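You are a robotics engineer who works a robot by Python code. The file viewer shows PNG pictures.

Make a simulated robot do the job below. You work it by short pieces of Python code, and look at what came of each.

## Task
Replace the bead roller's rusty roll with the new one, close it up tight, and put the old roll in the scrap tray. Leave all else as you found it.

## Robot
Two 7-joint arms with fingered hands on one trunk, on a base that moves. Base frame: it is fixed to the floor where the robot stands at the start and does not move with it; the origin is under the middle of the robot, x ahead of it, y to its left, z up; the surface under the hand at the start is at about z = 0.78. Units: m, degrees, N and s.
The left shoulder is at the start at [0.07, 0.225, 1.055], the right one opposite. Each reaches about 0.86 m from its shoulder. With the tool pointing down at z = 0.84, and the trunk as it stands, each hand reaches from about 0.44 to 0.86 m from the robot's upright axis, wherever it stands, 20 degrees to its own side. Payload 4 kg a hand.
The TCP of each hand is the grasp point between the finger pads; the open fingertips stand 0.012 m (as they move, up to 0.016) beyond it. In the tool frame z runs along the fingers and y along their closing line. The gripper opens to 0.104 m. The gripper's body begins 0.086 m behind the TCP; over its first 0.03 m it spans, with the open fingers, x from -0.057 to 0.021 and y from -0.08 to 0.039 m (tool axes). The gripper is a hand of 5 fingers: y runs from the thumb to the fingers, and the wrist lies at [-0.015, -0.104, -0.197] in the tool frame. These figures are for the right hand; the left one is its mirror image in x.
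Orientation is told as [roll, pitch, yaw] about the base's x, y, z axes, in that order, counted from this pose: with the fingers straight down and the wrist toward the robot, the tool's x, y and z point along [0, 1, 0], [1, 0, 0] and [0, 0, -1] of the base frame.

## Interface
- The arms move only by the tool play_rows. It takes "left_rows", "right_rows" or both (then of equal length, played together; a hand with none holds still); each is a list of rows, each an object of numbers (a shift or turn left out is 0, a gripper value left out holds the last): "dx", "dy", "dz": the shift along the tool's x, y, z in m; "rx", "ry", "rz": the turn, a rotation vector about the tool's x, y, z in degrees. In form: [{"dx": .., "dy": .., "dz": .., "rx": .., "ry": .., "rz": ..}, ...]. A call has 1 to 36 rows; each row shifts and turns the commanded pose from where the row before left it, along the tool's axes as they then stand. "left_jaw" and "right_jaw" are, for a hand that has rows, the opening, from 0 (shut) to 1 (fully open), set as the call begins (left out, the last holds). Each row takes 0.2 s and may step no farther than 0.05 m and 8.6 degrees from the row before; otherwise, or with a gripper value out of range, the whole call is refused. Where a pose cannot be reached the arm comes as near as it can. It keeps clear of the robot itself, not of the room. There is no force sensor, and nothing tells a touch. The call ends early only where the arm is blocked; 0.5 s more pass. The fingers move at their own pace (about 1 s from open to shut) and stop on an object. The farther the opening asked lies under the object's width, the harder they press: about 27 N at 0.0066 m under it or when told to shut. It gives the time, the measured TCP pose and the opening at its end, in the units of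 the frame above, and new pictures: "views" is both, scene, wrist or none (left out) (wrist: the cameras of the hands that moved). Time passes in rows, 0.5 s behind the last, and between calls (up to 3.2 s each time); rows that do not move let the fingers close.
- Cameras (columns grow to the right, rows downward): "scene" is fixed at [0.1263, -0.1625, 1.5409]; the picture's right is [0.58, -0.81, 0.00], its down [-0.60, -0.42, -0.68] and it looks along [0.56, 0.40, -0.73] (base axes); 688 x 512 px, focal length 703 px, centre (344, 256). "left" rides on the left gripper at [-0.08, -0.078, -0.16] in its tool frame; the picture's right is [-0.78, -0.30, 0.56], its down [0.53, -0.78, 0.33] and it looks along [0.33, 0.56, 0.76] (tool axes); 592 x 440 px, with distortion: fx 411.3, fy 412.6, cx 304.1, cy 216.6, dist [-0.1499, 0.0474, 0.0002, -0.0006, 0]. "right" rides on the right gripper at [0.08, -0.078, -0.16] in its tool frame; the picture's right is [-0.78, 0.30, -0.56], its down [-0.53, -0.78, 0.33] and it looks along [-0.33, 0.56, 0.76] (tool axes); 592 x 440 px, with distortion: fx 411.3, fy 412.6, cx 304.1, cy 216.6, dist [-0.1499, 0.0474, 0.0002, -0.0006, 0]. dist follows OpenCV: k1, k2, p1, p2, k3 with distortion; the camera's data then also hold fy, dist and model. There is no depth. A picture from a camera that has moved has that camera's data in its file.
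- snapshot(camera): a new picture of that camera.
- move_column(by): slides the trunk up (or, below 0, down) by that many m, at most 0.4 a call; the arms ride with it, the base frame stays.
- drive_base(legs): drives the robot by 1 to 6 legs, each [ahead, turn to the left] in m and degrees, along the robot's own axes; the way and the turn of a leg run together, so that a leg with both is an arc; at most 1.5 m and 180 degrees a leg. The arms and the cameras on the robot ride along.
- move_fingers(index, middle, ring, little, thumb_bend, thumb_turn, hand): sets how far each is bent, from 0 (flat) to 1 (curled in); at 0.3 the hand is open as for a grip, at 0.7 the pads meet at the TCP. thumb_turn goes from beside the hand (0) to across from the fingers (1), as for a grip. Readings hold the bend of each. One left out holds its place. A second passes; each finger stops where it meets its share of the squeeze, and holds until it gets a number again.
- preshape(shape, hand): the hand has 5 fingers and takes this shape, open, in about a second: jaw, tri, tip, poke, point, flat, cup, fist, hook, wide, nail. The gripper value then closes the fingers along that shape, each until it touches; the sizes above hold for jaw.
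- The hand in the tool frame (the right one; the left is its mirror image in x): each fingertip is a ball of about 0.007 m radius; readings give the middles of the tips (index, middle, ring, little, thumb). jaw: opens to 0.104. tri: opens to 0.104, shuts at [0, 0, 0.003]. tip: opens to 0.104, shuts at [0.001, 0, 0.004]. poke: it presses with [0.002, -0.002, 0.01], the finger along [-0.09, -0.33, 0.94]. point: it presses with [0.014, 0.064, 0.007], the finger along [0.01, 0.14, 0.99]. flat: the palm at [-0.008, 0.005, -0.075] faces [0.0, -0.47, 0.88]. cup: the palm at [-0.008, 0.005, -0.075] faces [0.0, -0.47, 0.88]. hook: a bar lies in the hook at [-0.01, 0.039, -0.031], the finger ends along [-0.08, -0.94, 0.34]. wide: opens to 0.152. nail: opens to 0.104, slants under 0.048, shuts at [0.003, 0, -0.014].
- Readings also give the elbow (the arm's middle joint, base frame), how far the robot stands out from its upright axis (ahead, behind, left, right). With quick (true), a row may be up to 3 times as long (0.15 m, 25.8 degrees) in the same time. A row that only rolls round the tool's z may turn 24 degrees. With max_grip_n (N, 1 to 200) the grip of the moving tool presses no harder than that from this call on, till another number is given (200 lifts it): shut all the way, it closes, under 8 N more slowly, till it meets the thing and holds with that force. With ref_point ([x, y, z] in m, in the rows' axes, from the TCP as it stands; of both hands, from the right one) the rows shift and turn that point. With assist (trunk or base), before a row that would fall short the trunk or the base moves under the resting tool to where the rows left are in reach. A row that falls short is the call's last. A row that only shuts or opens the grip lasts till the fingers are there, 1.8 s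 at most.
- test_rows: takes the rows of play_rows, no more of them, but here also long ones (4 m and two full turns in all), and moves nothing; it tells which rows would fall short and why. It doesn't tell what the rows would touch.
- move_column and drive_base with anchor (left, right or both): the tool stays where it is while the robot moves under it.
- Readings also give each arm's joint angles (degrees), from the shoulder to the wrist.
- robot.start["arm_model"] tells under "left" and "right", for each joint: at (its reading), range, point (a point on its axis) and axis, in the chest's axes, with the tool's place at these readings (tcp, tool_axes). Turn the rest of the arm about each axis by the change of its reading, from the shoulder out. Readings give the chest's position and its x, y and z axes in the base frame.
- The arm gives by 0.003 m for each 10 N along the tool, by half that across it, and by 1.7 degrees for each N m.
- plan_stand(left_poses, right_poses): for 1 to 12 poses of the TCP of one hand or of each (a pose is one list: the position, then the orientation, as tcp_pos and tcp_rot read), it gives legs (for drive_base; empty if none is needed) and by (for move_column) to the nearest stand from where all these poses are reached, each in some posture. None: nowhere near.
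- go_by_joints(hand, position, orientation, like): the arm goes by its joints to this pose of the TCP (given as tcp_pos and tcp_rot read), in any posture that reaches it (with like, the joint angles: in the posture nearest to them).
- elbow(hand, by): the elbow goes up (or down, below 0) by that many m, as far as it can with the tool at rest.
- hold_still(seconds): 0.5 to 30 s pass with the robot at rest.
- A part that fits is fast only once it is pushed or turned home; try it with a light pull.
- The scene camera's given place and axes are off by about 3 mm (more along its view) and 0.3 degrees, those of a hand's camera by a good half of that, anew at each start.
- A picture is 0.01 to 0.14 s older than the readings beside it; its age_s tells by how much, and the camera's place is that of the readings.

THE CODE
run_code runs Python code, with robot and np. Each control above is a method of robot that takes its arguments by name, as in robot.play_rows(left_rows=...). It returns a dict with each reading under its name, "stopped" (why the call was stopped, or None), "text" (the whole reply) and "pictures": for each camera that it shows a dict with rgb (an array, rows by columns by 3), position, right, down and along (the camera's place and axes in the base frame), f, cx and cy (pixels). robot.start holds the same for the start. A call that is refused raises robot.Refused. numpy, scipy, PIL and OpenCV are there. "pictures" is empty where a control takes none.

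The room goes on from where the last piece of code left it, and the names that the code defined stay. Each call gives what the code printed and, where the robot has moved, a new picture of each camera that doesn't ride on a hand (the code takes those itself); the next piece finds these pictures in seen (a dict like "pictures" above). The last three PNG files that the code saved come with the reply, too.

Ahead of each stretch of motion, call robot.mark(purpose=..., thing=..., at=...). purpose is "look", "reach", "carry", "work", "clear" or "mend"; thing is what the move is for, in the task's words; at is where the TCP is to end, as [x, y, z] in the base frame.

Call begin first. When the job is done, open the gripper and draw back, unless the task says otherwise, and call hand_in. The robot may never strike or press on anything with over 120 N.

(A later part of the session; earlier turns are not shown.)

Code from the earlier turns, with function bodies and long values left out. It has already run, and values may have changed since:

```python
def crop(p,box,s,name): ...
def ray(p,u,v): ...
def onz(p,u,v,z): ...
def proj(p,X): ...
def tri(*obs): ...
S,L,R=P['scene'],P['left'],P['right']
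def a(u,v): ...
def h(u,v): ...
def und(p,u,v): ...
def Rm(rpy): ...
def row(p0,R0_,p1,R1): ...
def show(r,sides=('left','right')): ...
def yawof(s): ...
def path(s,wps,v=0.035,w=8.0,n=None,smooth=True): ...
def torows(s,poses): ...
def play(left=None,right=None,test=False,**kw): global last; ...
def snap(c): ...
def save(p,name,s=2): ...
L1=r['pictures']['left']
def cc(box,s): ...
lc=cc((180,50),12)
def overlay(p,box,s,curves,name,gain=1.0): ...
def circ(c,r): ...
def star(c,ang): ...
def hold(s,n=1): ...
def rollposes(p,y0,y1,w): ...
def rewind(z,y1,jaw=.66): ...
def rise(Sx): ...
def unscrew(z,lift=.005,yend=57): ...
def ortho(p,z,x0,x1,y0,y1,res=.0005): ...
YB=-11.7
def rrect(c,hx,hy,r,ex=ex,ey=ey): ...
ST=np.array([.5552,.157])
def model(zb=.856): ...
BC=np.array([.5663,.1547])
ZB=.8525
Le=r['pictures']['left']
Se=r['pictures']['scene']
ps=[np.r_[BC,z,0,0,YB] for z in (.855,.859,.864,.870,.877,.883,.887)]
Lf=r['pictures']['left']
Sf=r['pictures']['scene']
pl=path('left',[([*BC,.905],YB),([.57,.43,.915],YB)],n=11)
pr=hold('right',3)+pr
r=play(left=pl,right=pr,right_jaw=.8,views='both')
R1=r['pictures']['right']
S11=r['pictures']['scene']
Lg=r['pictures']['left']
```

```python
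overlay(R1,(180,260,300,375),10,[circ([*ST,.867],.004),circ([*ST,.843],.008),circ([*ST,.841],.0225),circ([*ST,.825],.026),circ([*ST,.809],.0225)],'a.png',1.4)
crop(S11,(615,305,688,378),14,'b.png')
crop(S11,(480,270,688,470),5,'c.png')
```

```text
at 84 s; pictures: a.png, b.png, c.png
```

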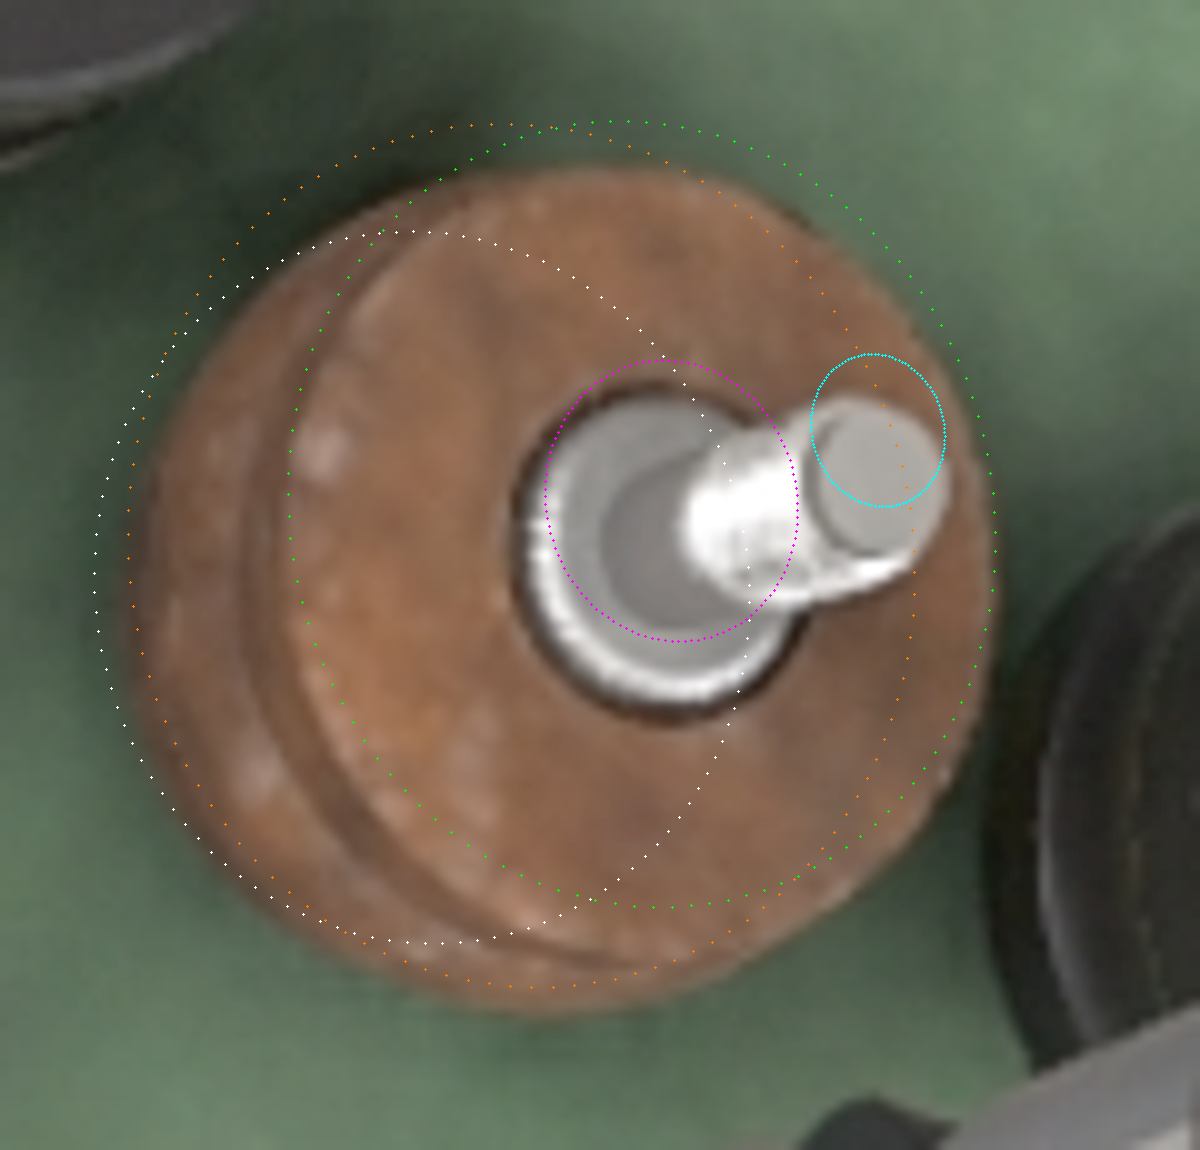

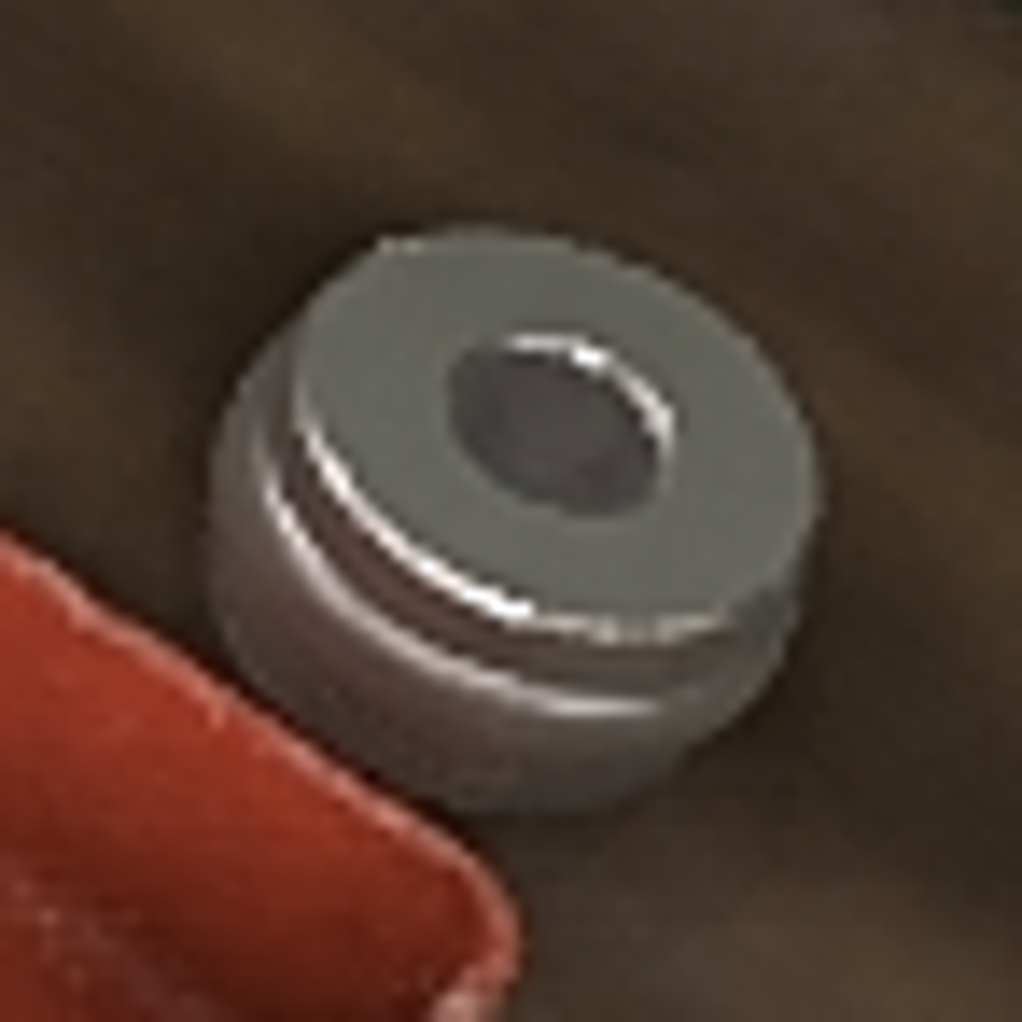

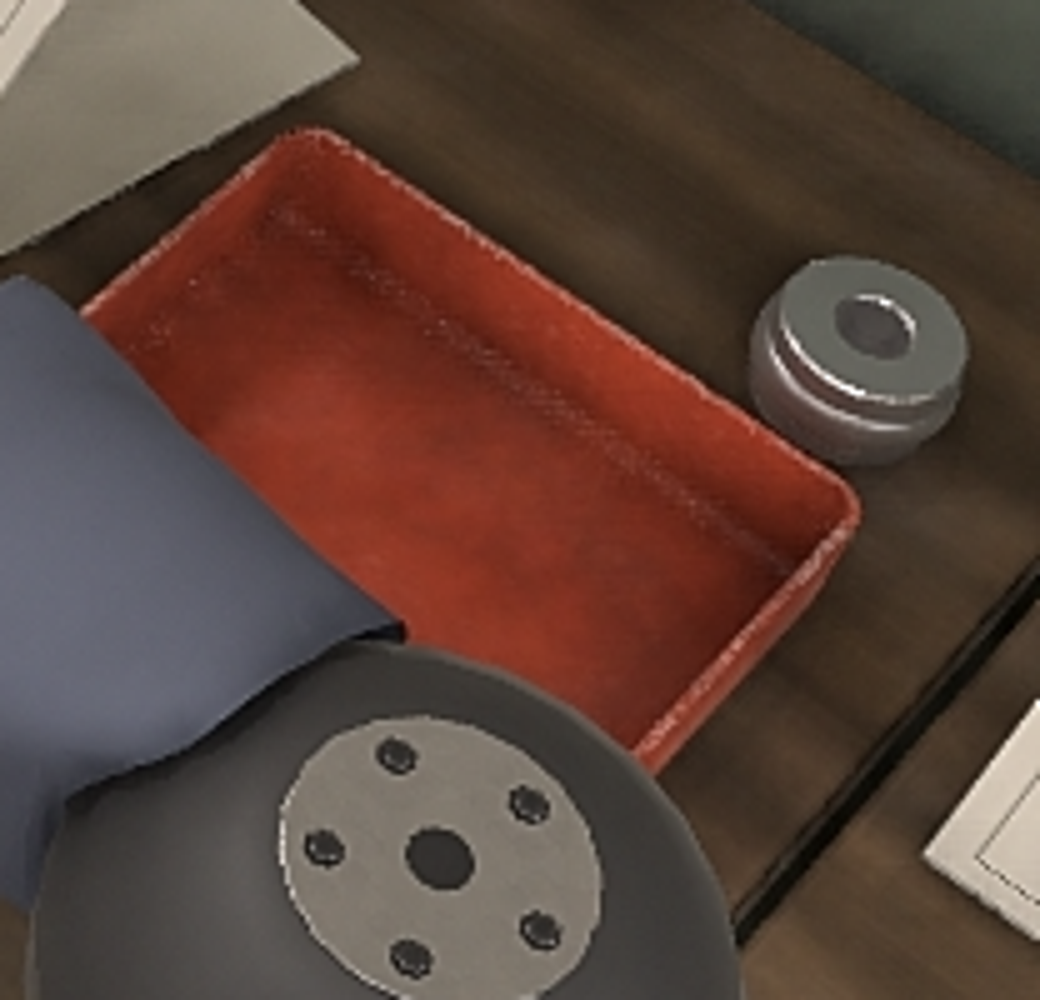

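```python
RC=np.array([.556,.157]); ZR=.8275; YR=-5
r=play(right=path('right',[([*RC,ZR],YR)],n=6),views='wrist'); R2=r['pictures']['right']
r=play(right=hold('right'),right_jaw=0.,views='both'); R3=r['pictures']['right']; S12=r['pictures']['scene']
save(R3,'a.png'); save(R2,'b.png')
```

```text
t 85.6 stopped None
right [0.5563, 0.1572, 0.827] [-0.1, 0.1, -5.1] open 0.0823 cmd [0.556  0.157  0.8275] [ 0.  0. -5.]
  tips [[0.0092, 0.0493, 0.0041], [-0.0096, 0.0487, 0.0032], [-0.0253, -0.0065, -0.0543], [-0.0366, -0.0081, -0.0626], [0.0001, -0.0496, 0.0029]] bend [0.38, 0.38, 0.95, 0.96, 0.39, 0.98]
  q [88.1, -9.0, -94.6, 74.0, -127.8, 85.4, -88.6] elbow [0.3926, -0.1526, 1.0477]
t 87.5 stopped None
right [0.5555, 0.1567, 0.8273] [0.0, 0.0, -5.1] open 0.0463 cmd [0.556  0.157  0.8275] [ 0.  0. -5.]
  tips [[0.0091, 0.0277, 0.0031], [-0.0091, 0.029, 0.0045], [-0.0253, -0.0065, -0.0543], [-0.0366, -0.0081, -0.0626], [-0.0001, -0.0353, 0.0029]] bend [0.54, 0.53, 0.95, 0.96, 0.51, 1.0]
  q [88.2, -8.9, -94.5, 74.1, -127.7, 85.4, -88.6] elbow [0.3923, -0.1545, 1.0506]
at 88 s; pictures: scene, a.png, b.png
```

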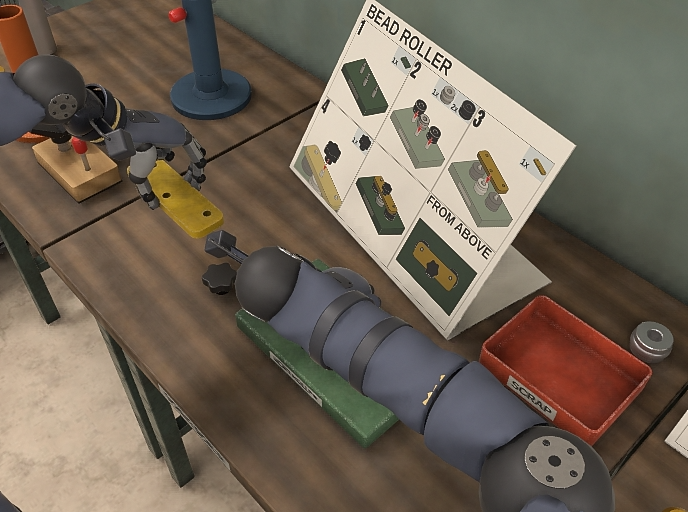

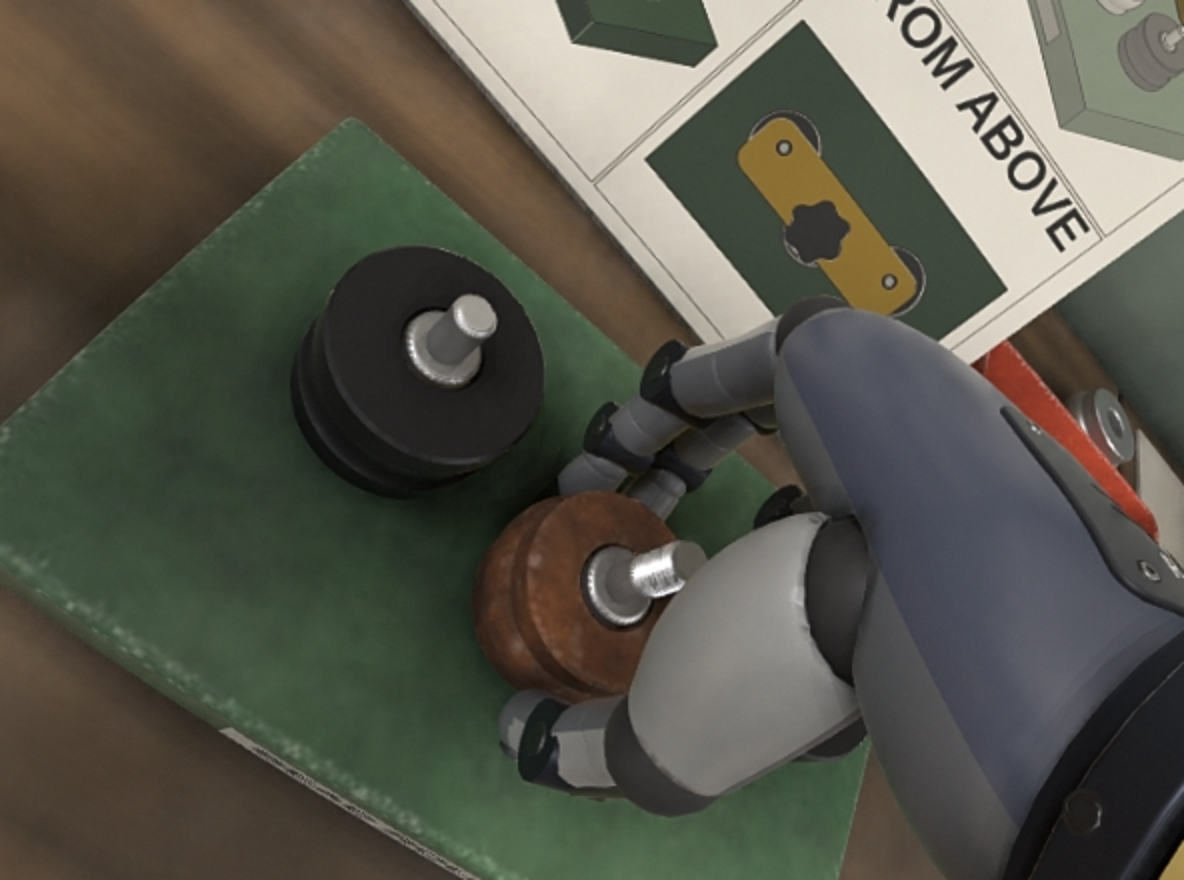

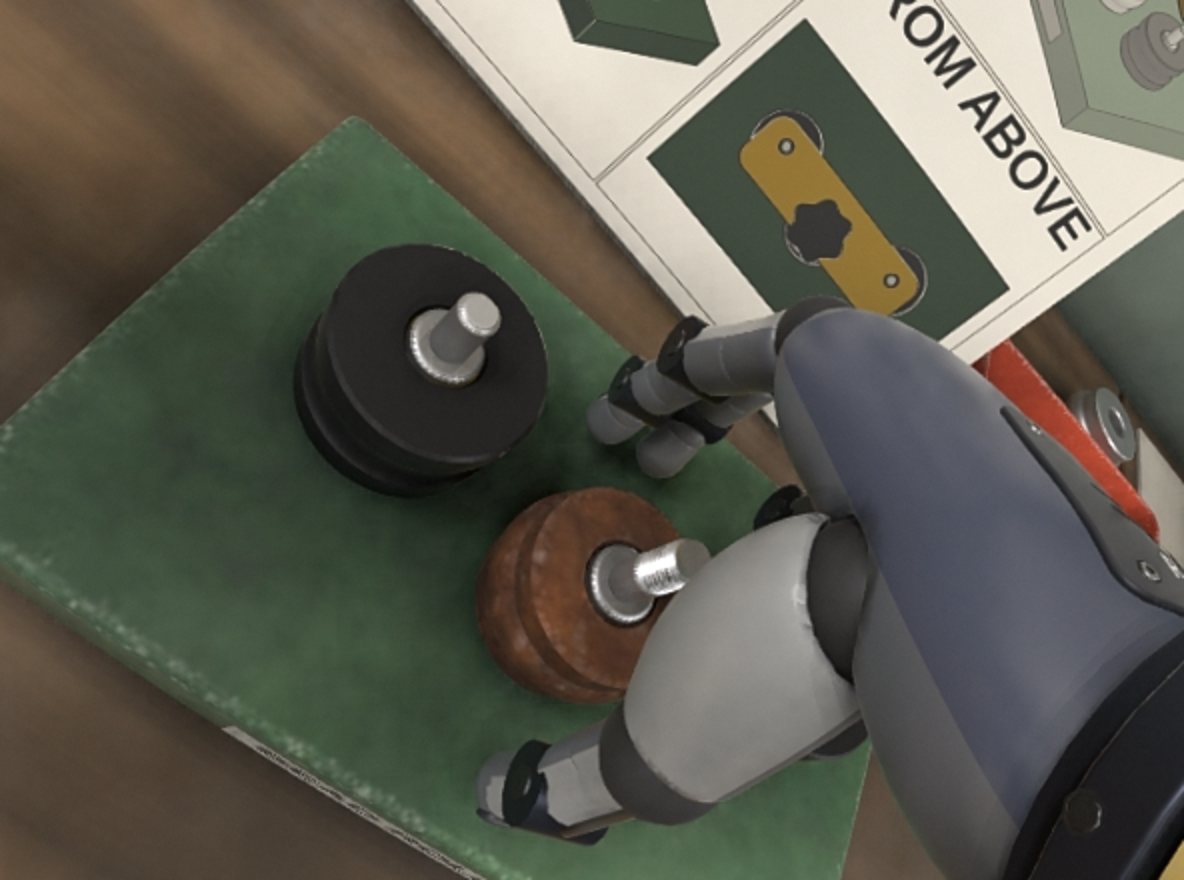

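```python
crop(S12,(470,280,688,470),6,'a.png')
sb=cc((615,305),14)
print('new top',tri((S11,*sb(558,428)),(L1,*lc(280,365))),tri((S11,*sb(558,428)),(R3,*h(1113,424))),onz(S11,*sb(558,428),.816),onz(L1,*lc(280,365),.816),onz(R3,*h(1113,424),.816))
print('sheet1 top right',tri((S,575.5,145.5),(L1,*h(0,153))))
print('sheet1 plane pts',tri((S,280+1100/4-.5,655/4-.5),(L1,*h(60,200))),tri((S,280+660/4-.5,1318/4-.5),(R1,*h(707,497))))
print('sheet2 bottom-left',onz(S11,480+925/5,270+855/5,.79),onz(L1,*h(567,50),.79),tri((S11,480+925/5,270+855/5),(L1,*h(567,50))))
print('sheet2 rear foot',onz(L1,*h(390,120),.784),'sheet1 rear foot',onz(S11,480+358/5,270+60/5,.784))
print('wall',onz(S11,480+750/5,270,.784),onz(S11,688,270+180/5,.784))
crop(L1,(130,0,340,120),6,'b.png'); crop(R,(350,130,592,440),4,'c.png')
```

```text
new top (array([ 0.8006, -0.1728,  0.8128]), [0.0019446475510810986, 0.0019446475510811862]) (array([ 0.8037, -0.1736,  0.8039]), [0.0019058620905042548, 0.0019058620905043234]) [ 0.7951 -0.173   0.816 ] [ 0.7997 -0.1698  0.816 ] [ 0.7795 -0.144   0.816 ]
sheet1 top right (array([ 0.7957, -0.0073,  1.0469]), [0.002349306234190551, 0.00234930623419035])
sheet1 plane pts (array([0.7856, 0.0073, 1.0203]), [0.0018240924706409035, 0.0018240924706408486]) (array([0.6634, 0.0567, 0.7931]), [0.0011167209023414948, 0.0011167209023416264])
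sheet2 bottom-left [ 0.6741 -0.2349  0.79  ] [ 0.6762 -0.227   0.79  ] (array([ 0.6798, -0.2356,  0.7836]), [0.0009075976023399806, 0.0009075976023396361])
sheet2 rear foot [ 0.8691 -0.2772  0.784 ] sheet1 rear foot [ 0.8324 -0.023   0.784 ]
wall [ 0.9194 -0.1059  0.784 ] [ 0.9007 -0.1947  0.784 ]
at 88 s; pictures: a.png, b.png, c.png
```

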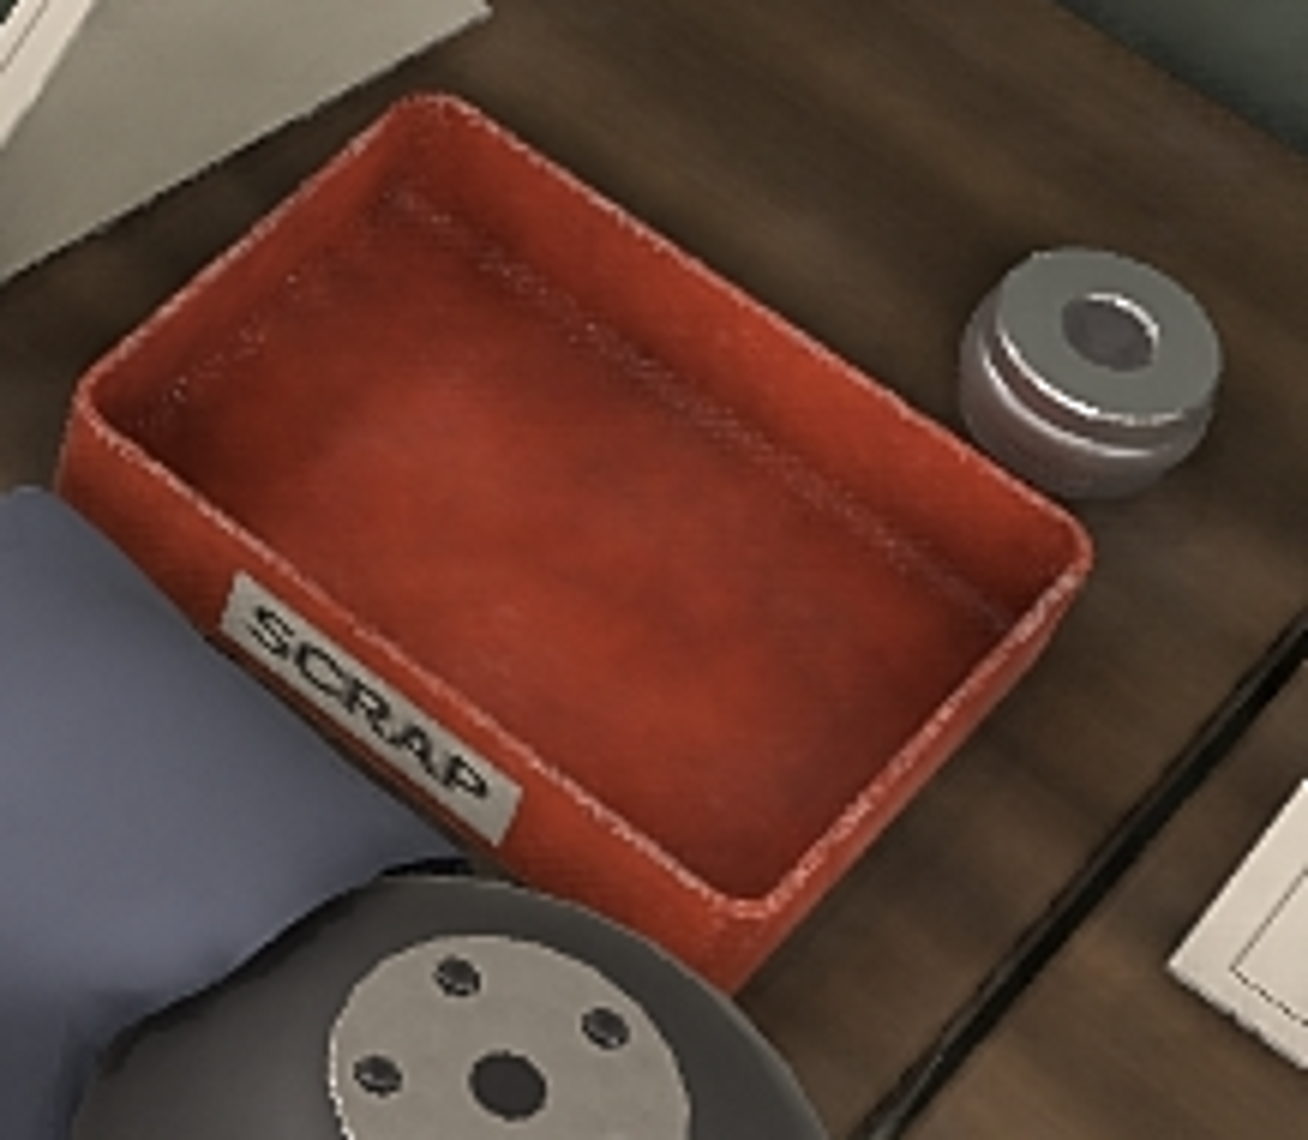

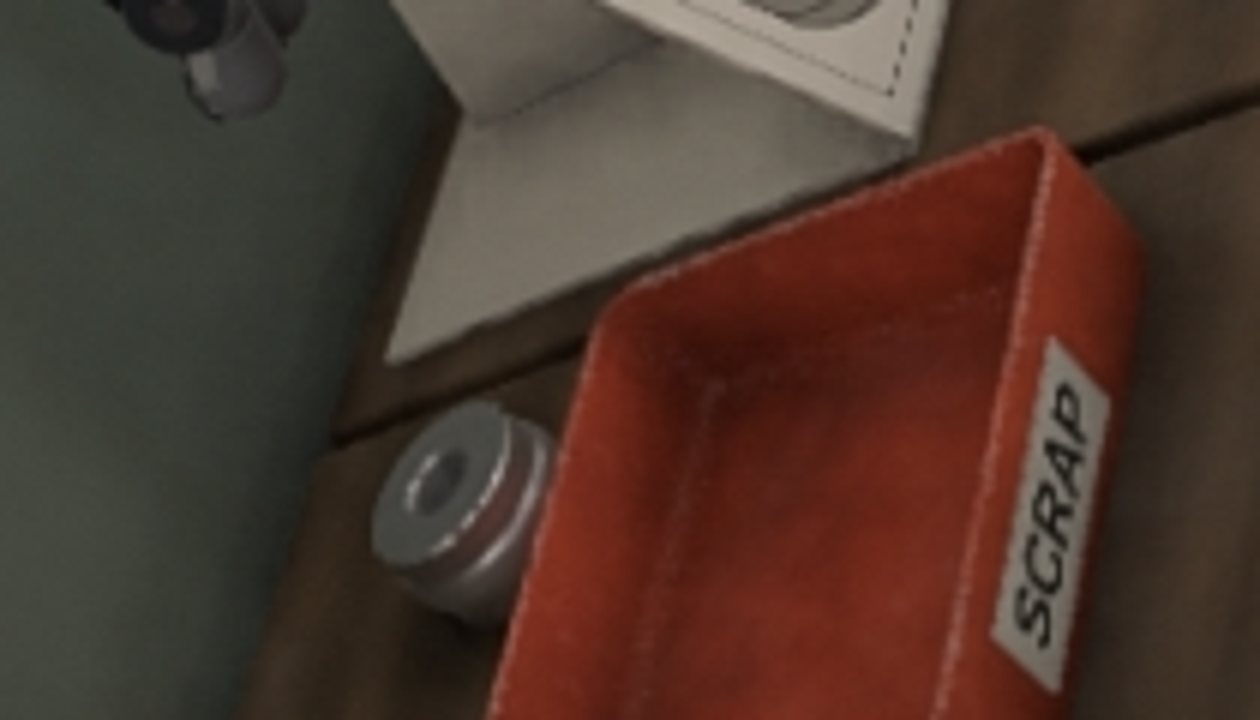

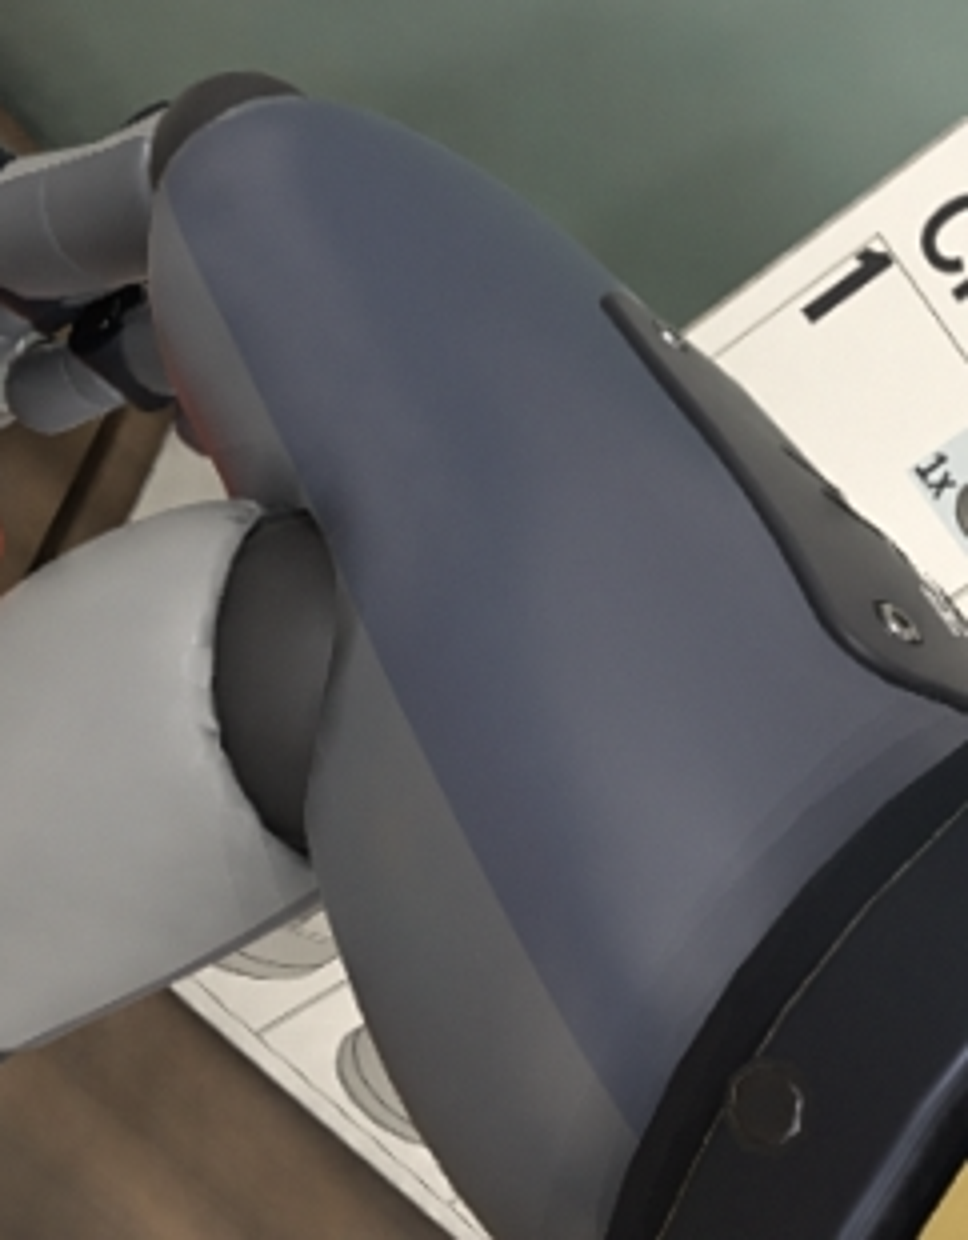

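```python
sa=cc((470,280),6)
TC=np.array([onz(S12,*sa(*q),.827) for q in [(430,88),(1103,548),(745,922),(72,400)]])+[.003,0,0]
print(TC,TC.mean(0),np.linalg.norm(TC-np.roll(TC,1,0),axis=1))
TP=TC.mean(0)[:2]
robot.mark(purpose='carry',thing='rusty roll',at=[*TP,.8055])
RC2=np.array([.5548,.157])
ps=[np.r_[RC2,z,0,0,YR] for z in (.830,.835,.843,.853,.865,.879,.890,.897)]
r=play(right=ps,views='both'); R4=r['pictures']['right']; save(R4,'a.png')
```

```text
[[ 0.7675 -0.0285  0.827 ]
 [ 0.7344 -0.1897  0.827 ]
 [ 0.6132 -0.1629  0.827 ]
 [ 0.6468 -0.0038  0.827 ]] [ 0.6905 -0.0962  0.827 ] [0.1232 0.1645 0.1241 0.1626]
t 89.5 stopped None
right [0.553, 0.1572, 0.8988] [-0.1, 0.1, -5.1] open 0.0378 cmd [0.5548 0.157  0.897 ] [ 0.  0. -5.]
  tips [[0.0091, 0.0277, 0.0031], [-0.01, 0.0271, 0.0037], [-0.0242, -0.0048, -0.0642], [-0.0367, -0.0068, -0.0715], [-0.0001, -0.0307, 0.0031]] bend [0.55, 0.55, 1.0, 1.0, 0.55, 1.0]
  q [94.0, -8.9, -88.6, 74.5, -123.3, 90.7, -92.2] elbow [0.3905, -0.1534, 1.0857]
at 90 s; pictures: scene, a.png
```

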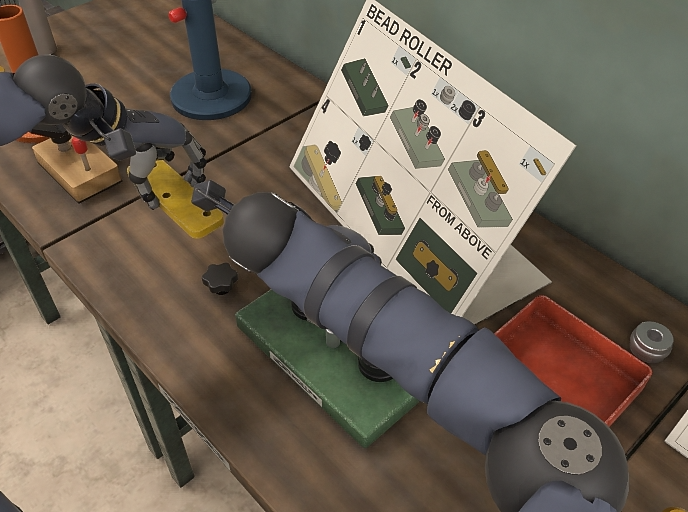

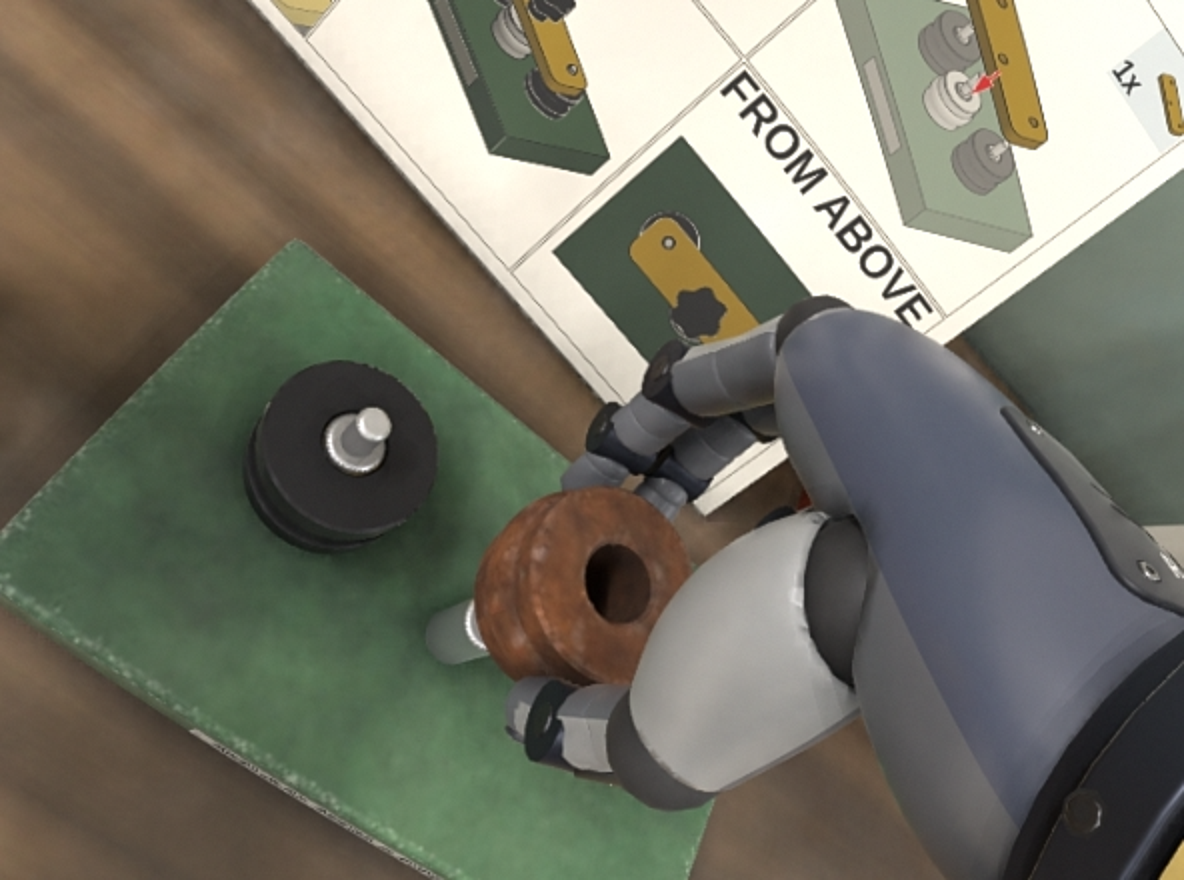

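```python
YT=22
ps=path('right',[([.555,.157,.905],YR),([.60,0.0,.905],8),([*TP,.885],YT),([*TP,.812],YT)],v=.032)
ps+=[np.r_[TP,.8075,0,0,YT]]
play(right=ps,test=True)
r=play(right=ps,views='both'); R5=r['pictures']['right']; S13=r['pictures']['scene']; save(R5,'a.png'); crop(S13,(470,260,688,470),5,'b.png')
```

```text
15 every row is in reach
right fingertips at the last pose, as now bent (base frame): [[0.712, -0.078, 0.804], [0.719, -0.095, 0.804], [0.695, -0.121, 0.873], [0.698, -0.133, 0.879], [0.661, -0.108, 0.805]]
t 93.0 stopped None
right [0.6888, -0.0977, 0.8084] [-0.2, 0.0, 21.7] open 0.037 cmd [ 0.6905 -0.0962  0.8075] [ 0.  0. 22.]
  tips [[0.0095, 0.0253, 0.0036], [-0.01, 0.0271, 0.0037], [-0.025, -0.0035, -0.065], [-0.0367, -0.0068, -0.0715], [-0.0008, -0.0313, 0.0033]] bend [0.55, 0.55, 1.0, 1.0, 0.57, 1.0]
  q [83.4, 27.7, -87.4, 74.5, -113.8, 55.0, -149.0] elbow [0.367, -0.3634, 1.0183]
at 93 s; pictures: scene, a.png, b.png
```

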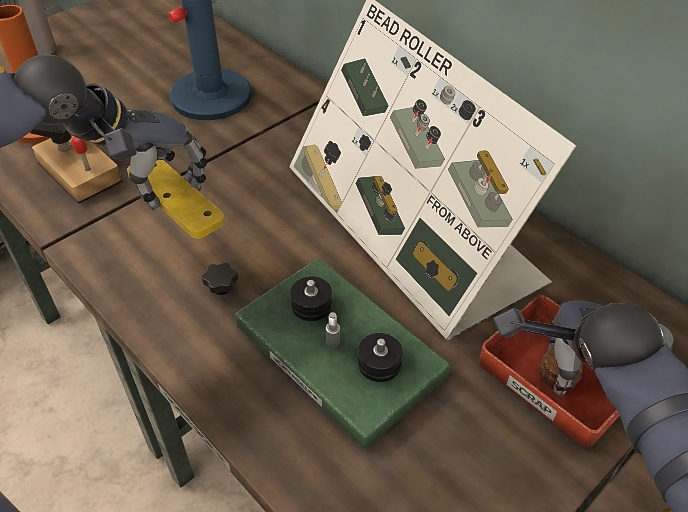

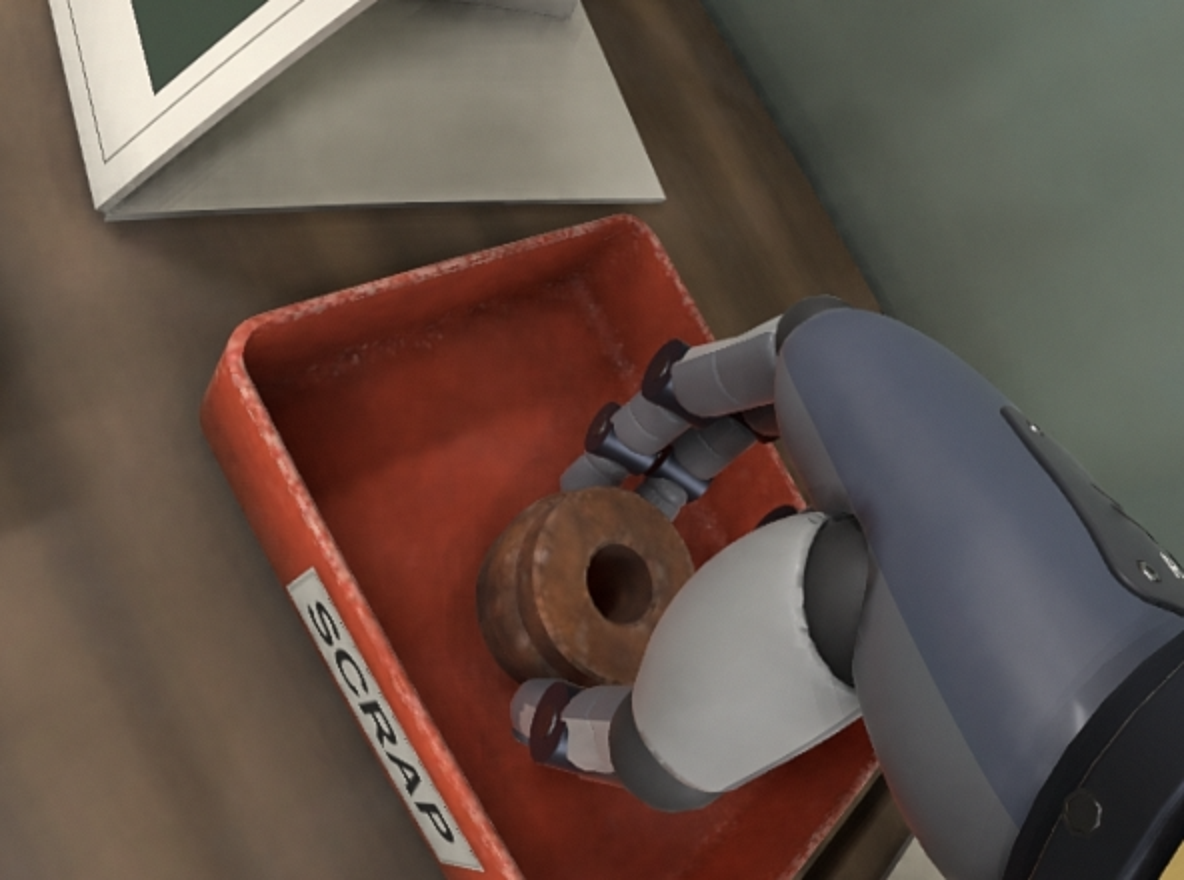

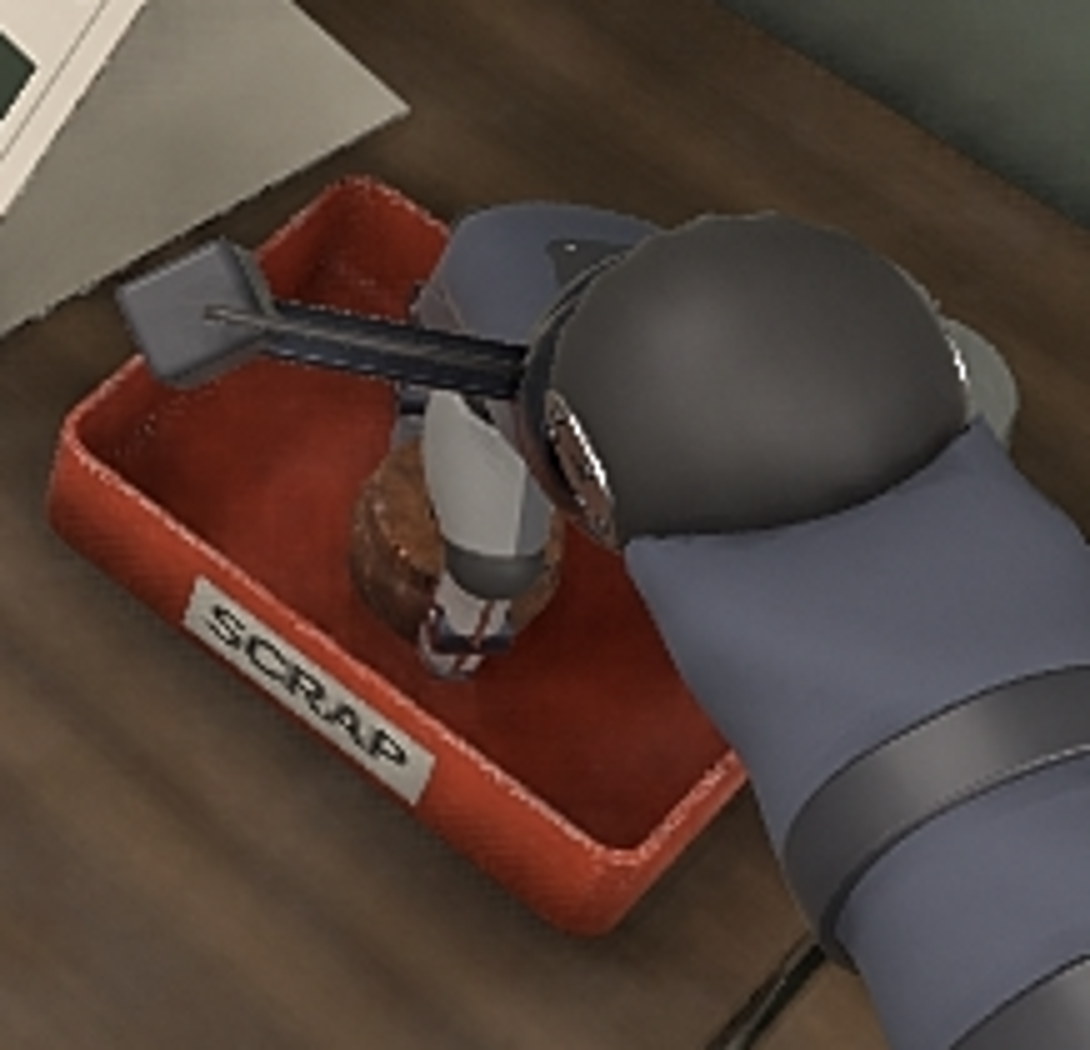

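```python
r=play(right=[np.r_[TP,.8055,0,0,YT],np.r_[TP,.804,0,0,YT]])
robot.mark(purpose='clear',thing='rusty roll',at=[*TP,.804])
r=play(right=hold('right',2),right_jaw=.6,views='wrist'); R6=r['pictures']['right']
NC=np.array([.797,-.172]); YN=-11
robot.mark(purpose='reach',thing='new roll',at=[*NC,.803])
ps=path('right',[([*TP,.875],YT-4),([*NC,.875],YN),([*NC,.85],YN)],v=.03)
t=play(right=ps+[np.r_[NC,.803,0,0,YN]],test=True)
assert 'every row' in t['text']
r=play(right=ps,views='both'); R7=r['pictures']['right']; S14=r['pictures']['scene']; save(R7,'a.png'); crop(S14,(470,230,688,470),5,'b.png')
```

```text
t 93.9 stopped None
right [0.6894, -0.0965, 0.8063] [-0.2, 0.0, 21.7] open 0.037 cmd [ 0.6905 -0.0962  0.804 ] [ 0.  0. 22.]
  tips [[0.0095, 0.0253, 0.0036], [-0.01, 0.0261, 0.0049], [-0.025, -0.0035, -0.065], [-0.0367, -0.0068, -0.0715], [-0.0008, -0.0313, 0.0033]] bend [0.55, 0.55, 1.0, 1.0, 0.55, 1.0]
  q [83.2, 27.6, -87.5, 74.2, -113.9, 54.7, -149.1] elbow [0.3732, -0.3581, 1.0191]
t 95.5 stopped None
right [0.6894, -0.0966, 0.8064] [-0.2, -0.1, 21.7] open 0.063 cmd [ 0.6905 -0.0962  0.804 ] [ 0.  0. 22.]
  tips [[0.0092, 0.0382, 0.0037], [-0.0086, 0.0377, 0.0037], [-0.0243, -0.008, -0.0564], [-0.0364, -0.0084, -0.0628], [-0.0002, -0.0391, 0.0034]] bend [0.46, 0.46, 0.96, 0.97, 0.45, 1.0]
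  q [83.1, 27.6, -87.5, 74.0, -113.9, 54.6, -149.2] elbow [0.3701, -0.3618, 1.0169]
10 every row is in reach
right fingertips at the last pose, as now bent (base frame): [[0.836, -0.17, 0.8], [0.832, -0.188, 0.8], [0.785, -0.195, 0.86], [0.782, -0.206, 0.867], [0.758, -0.164, 0.801]]
t 97.8 stopped None
right [0.7955, -0.173, 0.8499] [0.0, 0.2, -10.8] open 0.063 cmd [ 0.797 -0.172  0.85 ] [  0.   0. -11.]
  tips [[0.0092, 0.0382, 0.0037], [-0.0086, 0.0377, 0.0037], [-0.0243, -0.008, -0.0564], [-0.0358, -0.0081, -0.062], [-0.0002, -0.0391, 0.0034]] bend [0.46, 0.46, 0.95, 0.96, 0.45, 1.0]
  q [88.9, 11.7, -87.2, 34.9, -115.4, 60.8, -140.2] elbow [0.3967, -0.2707, 1.0477]
at 98 s; pictures: scene, a.png, b.png
```

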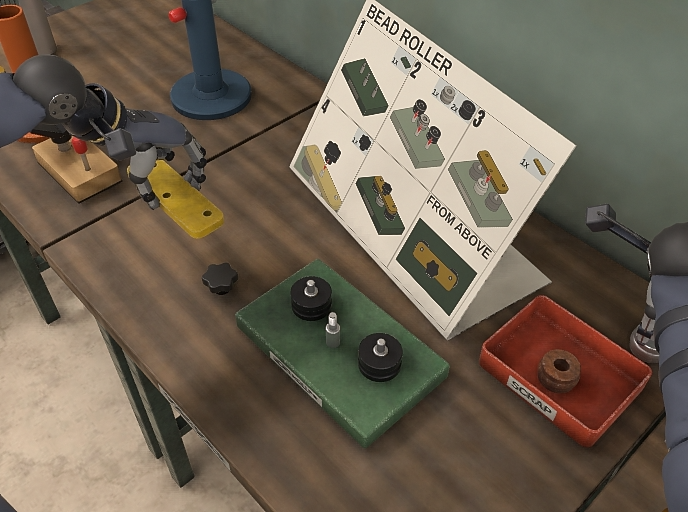

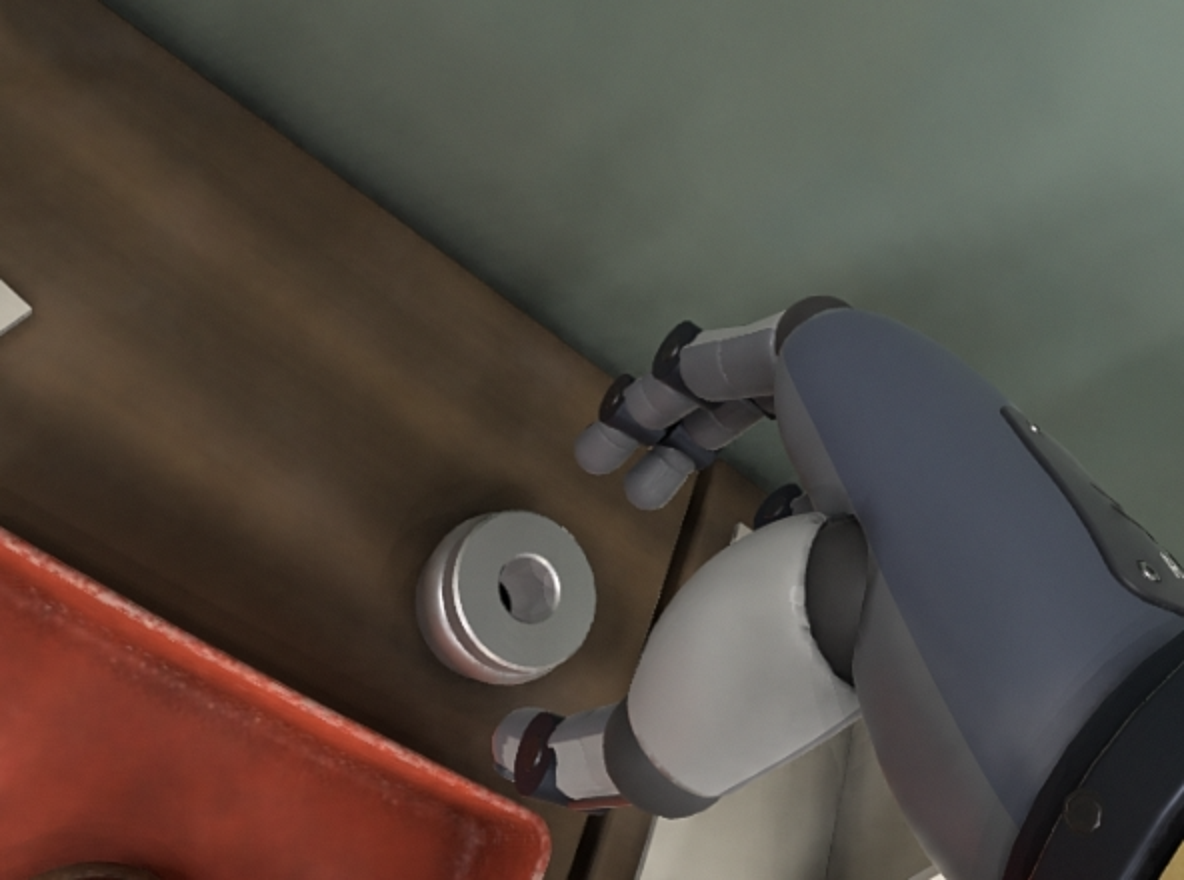

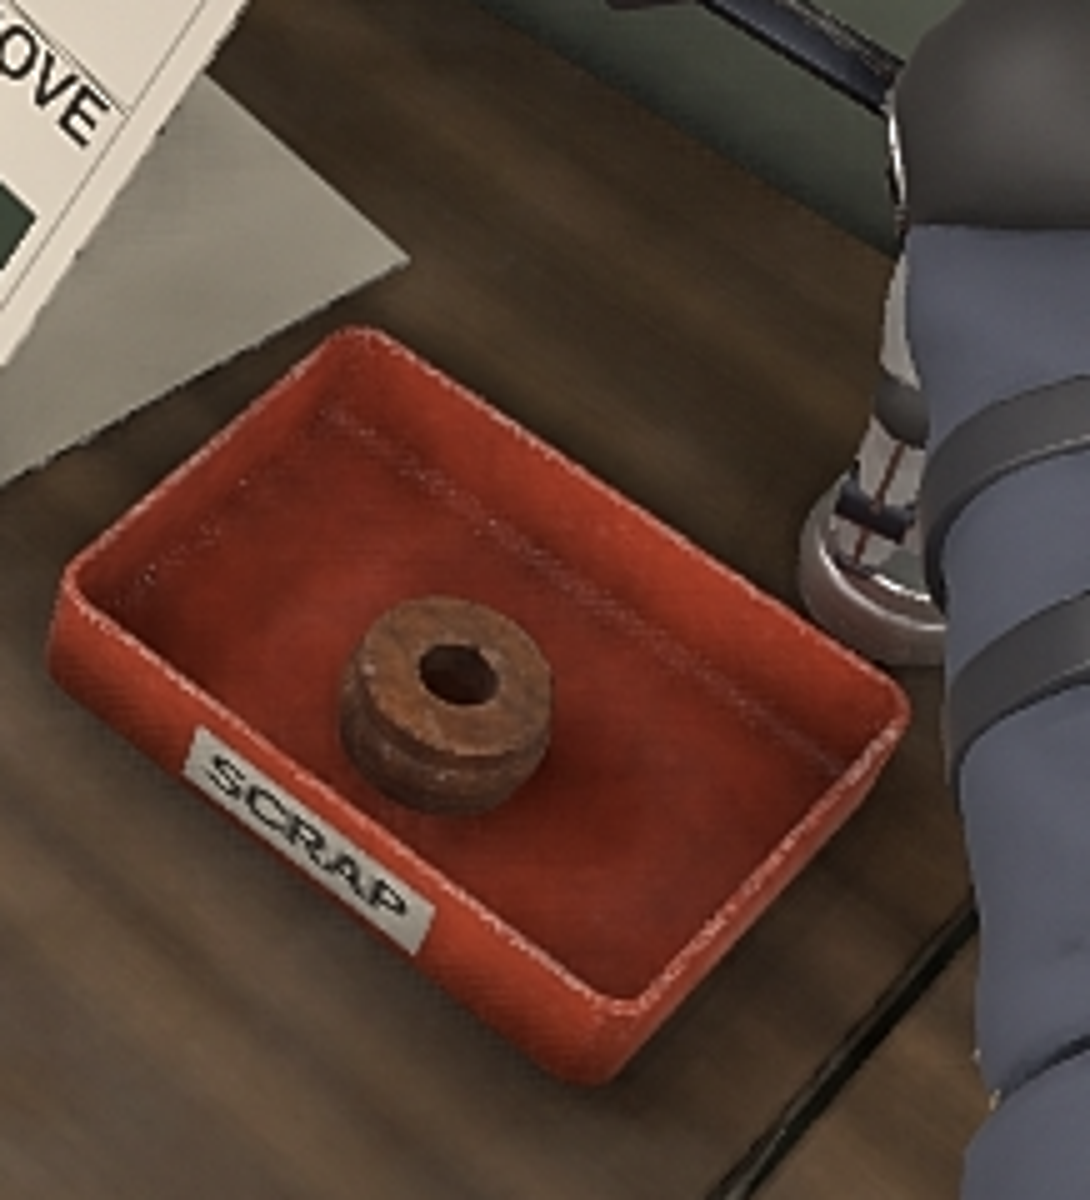

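```python
def fitcirc(p,pts,z):
    Q=np.array([onz(p,u,v,z)[:2] for u,v in pts]); A=np.c_[2*Q,np.ones(len(Q))]; s=np.linalg.lstsq(A,(Q**2).sum(1),rcond=None)[0]
    return s[:2],np.sqrt(s[2]+s[0]**2+s[1]**2)
c=onz(R7,*h(529,588),.816); print(c)
print('old, same camera',onz(R1,180+663/10-.5,260+552/10-.5,.841),onz(R2,*h(621,583),.841),onz(R3,*h(617,585),.841))
overlay(R7,(200,245,310,355),10,[circ(c,.0095),circ(c,.0225),circ(c-[0,0,.016],.0255),circ(c-[0,0,.032],.0225)],'a.png',1.3)
rim=np.array([onz(R7,*h(*q),.827) for q in [(0,528),(250,665),(450,772),(540,818)]]); print(rim)
n_=np.array([np.cos(np.radians(-11.7)),np.sin(np.radians(-11.7)),0]); print((c-rim)@n_)
```

```text
[ 0.801  -0.1734  0.816 ]
old, same camera [0.5528 0.1558 0.841 ] [0.554  0.1574 0.841 ] [0.5527 0.1579 0.841 ]
[[ 0.7712 -0.0542  0.827 ]
 [ 0.7606 -0.1083  0.827 ]
 [ 0.7496 -0.1577  0.827 ]
 [ 0.7438 -0.1827  0.827 ]]
[0.0532 0.0528 0.0535 0.0541]
at 98 s; pictures: a.png
```

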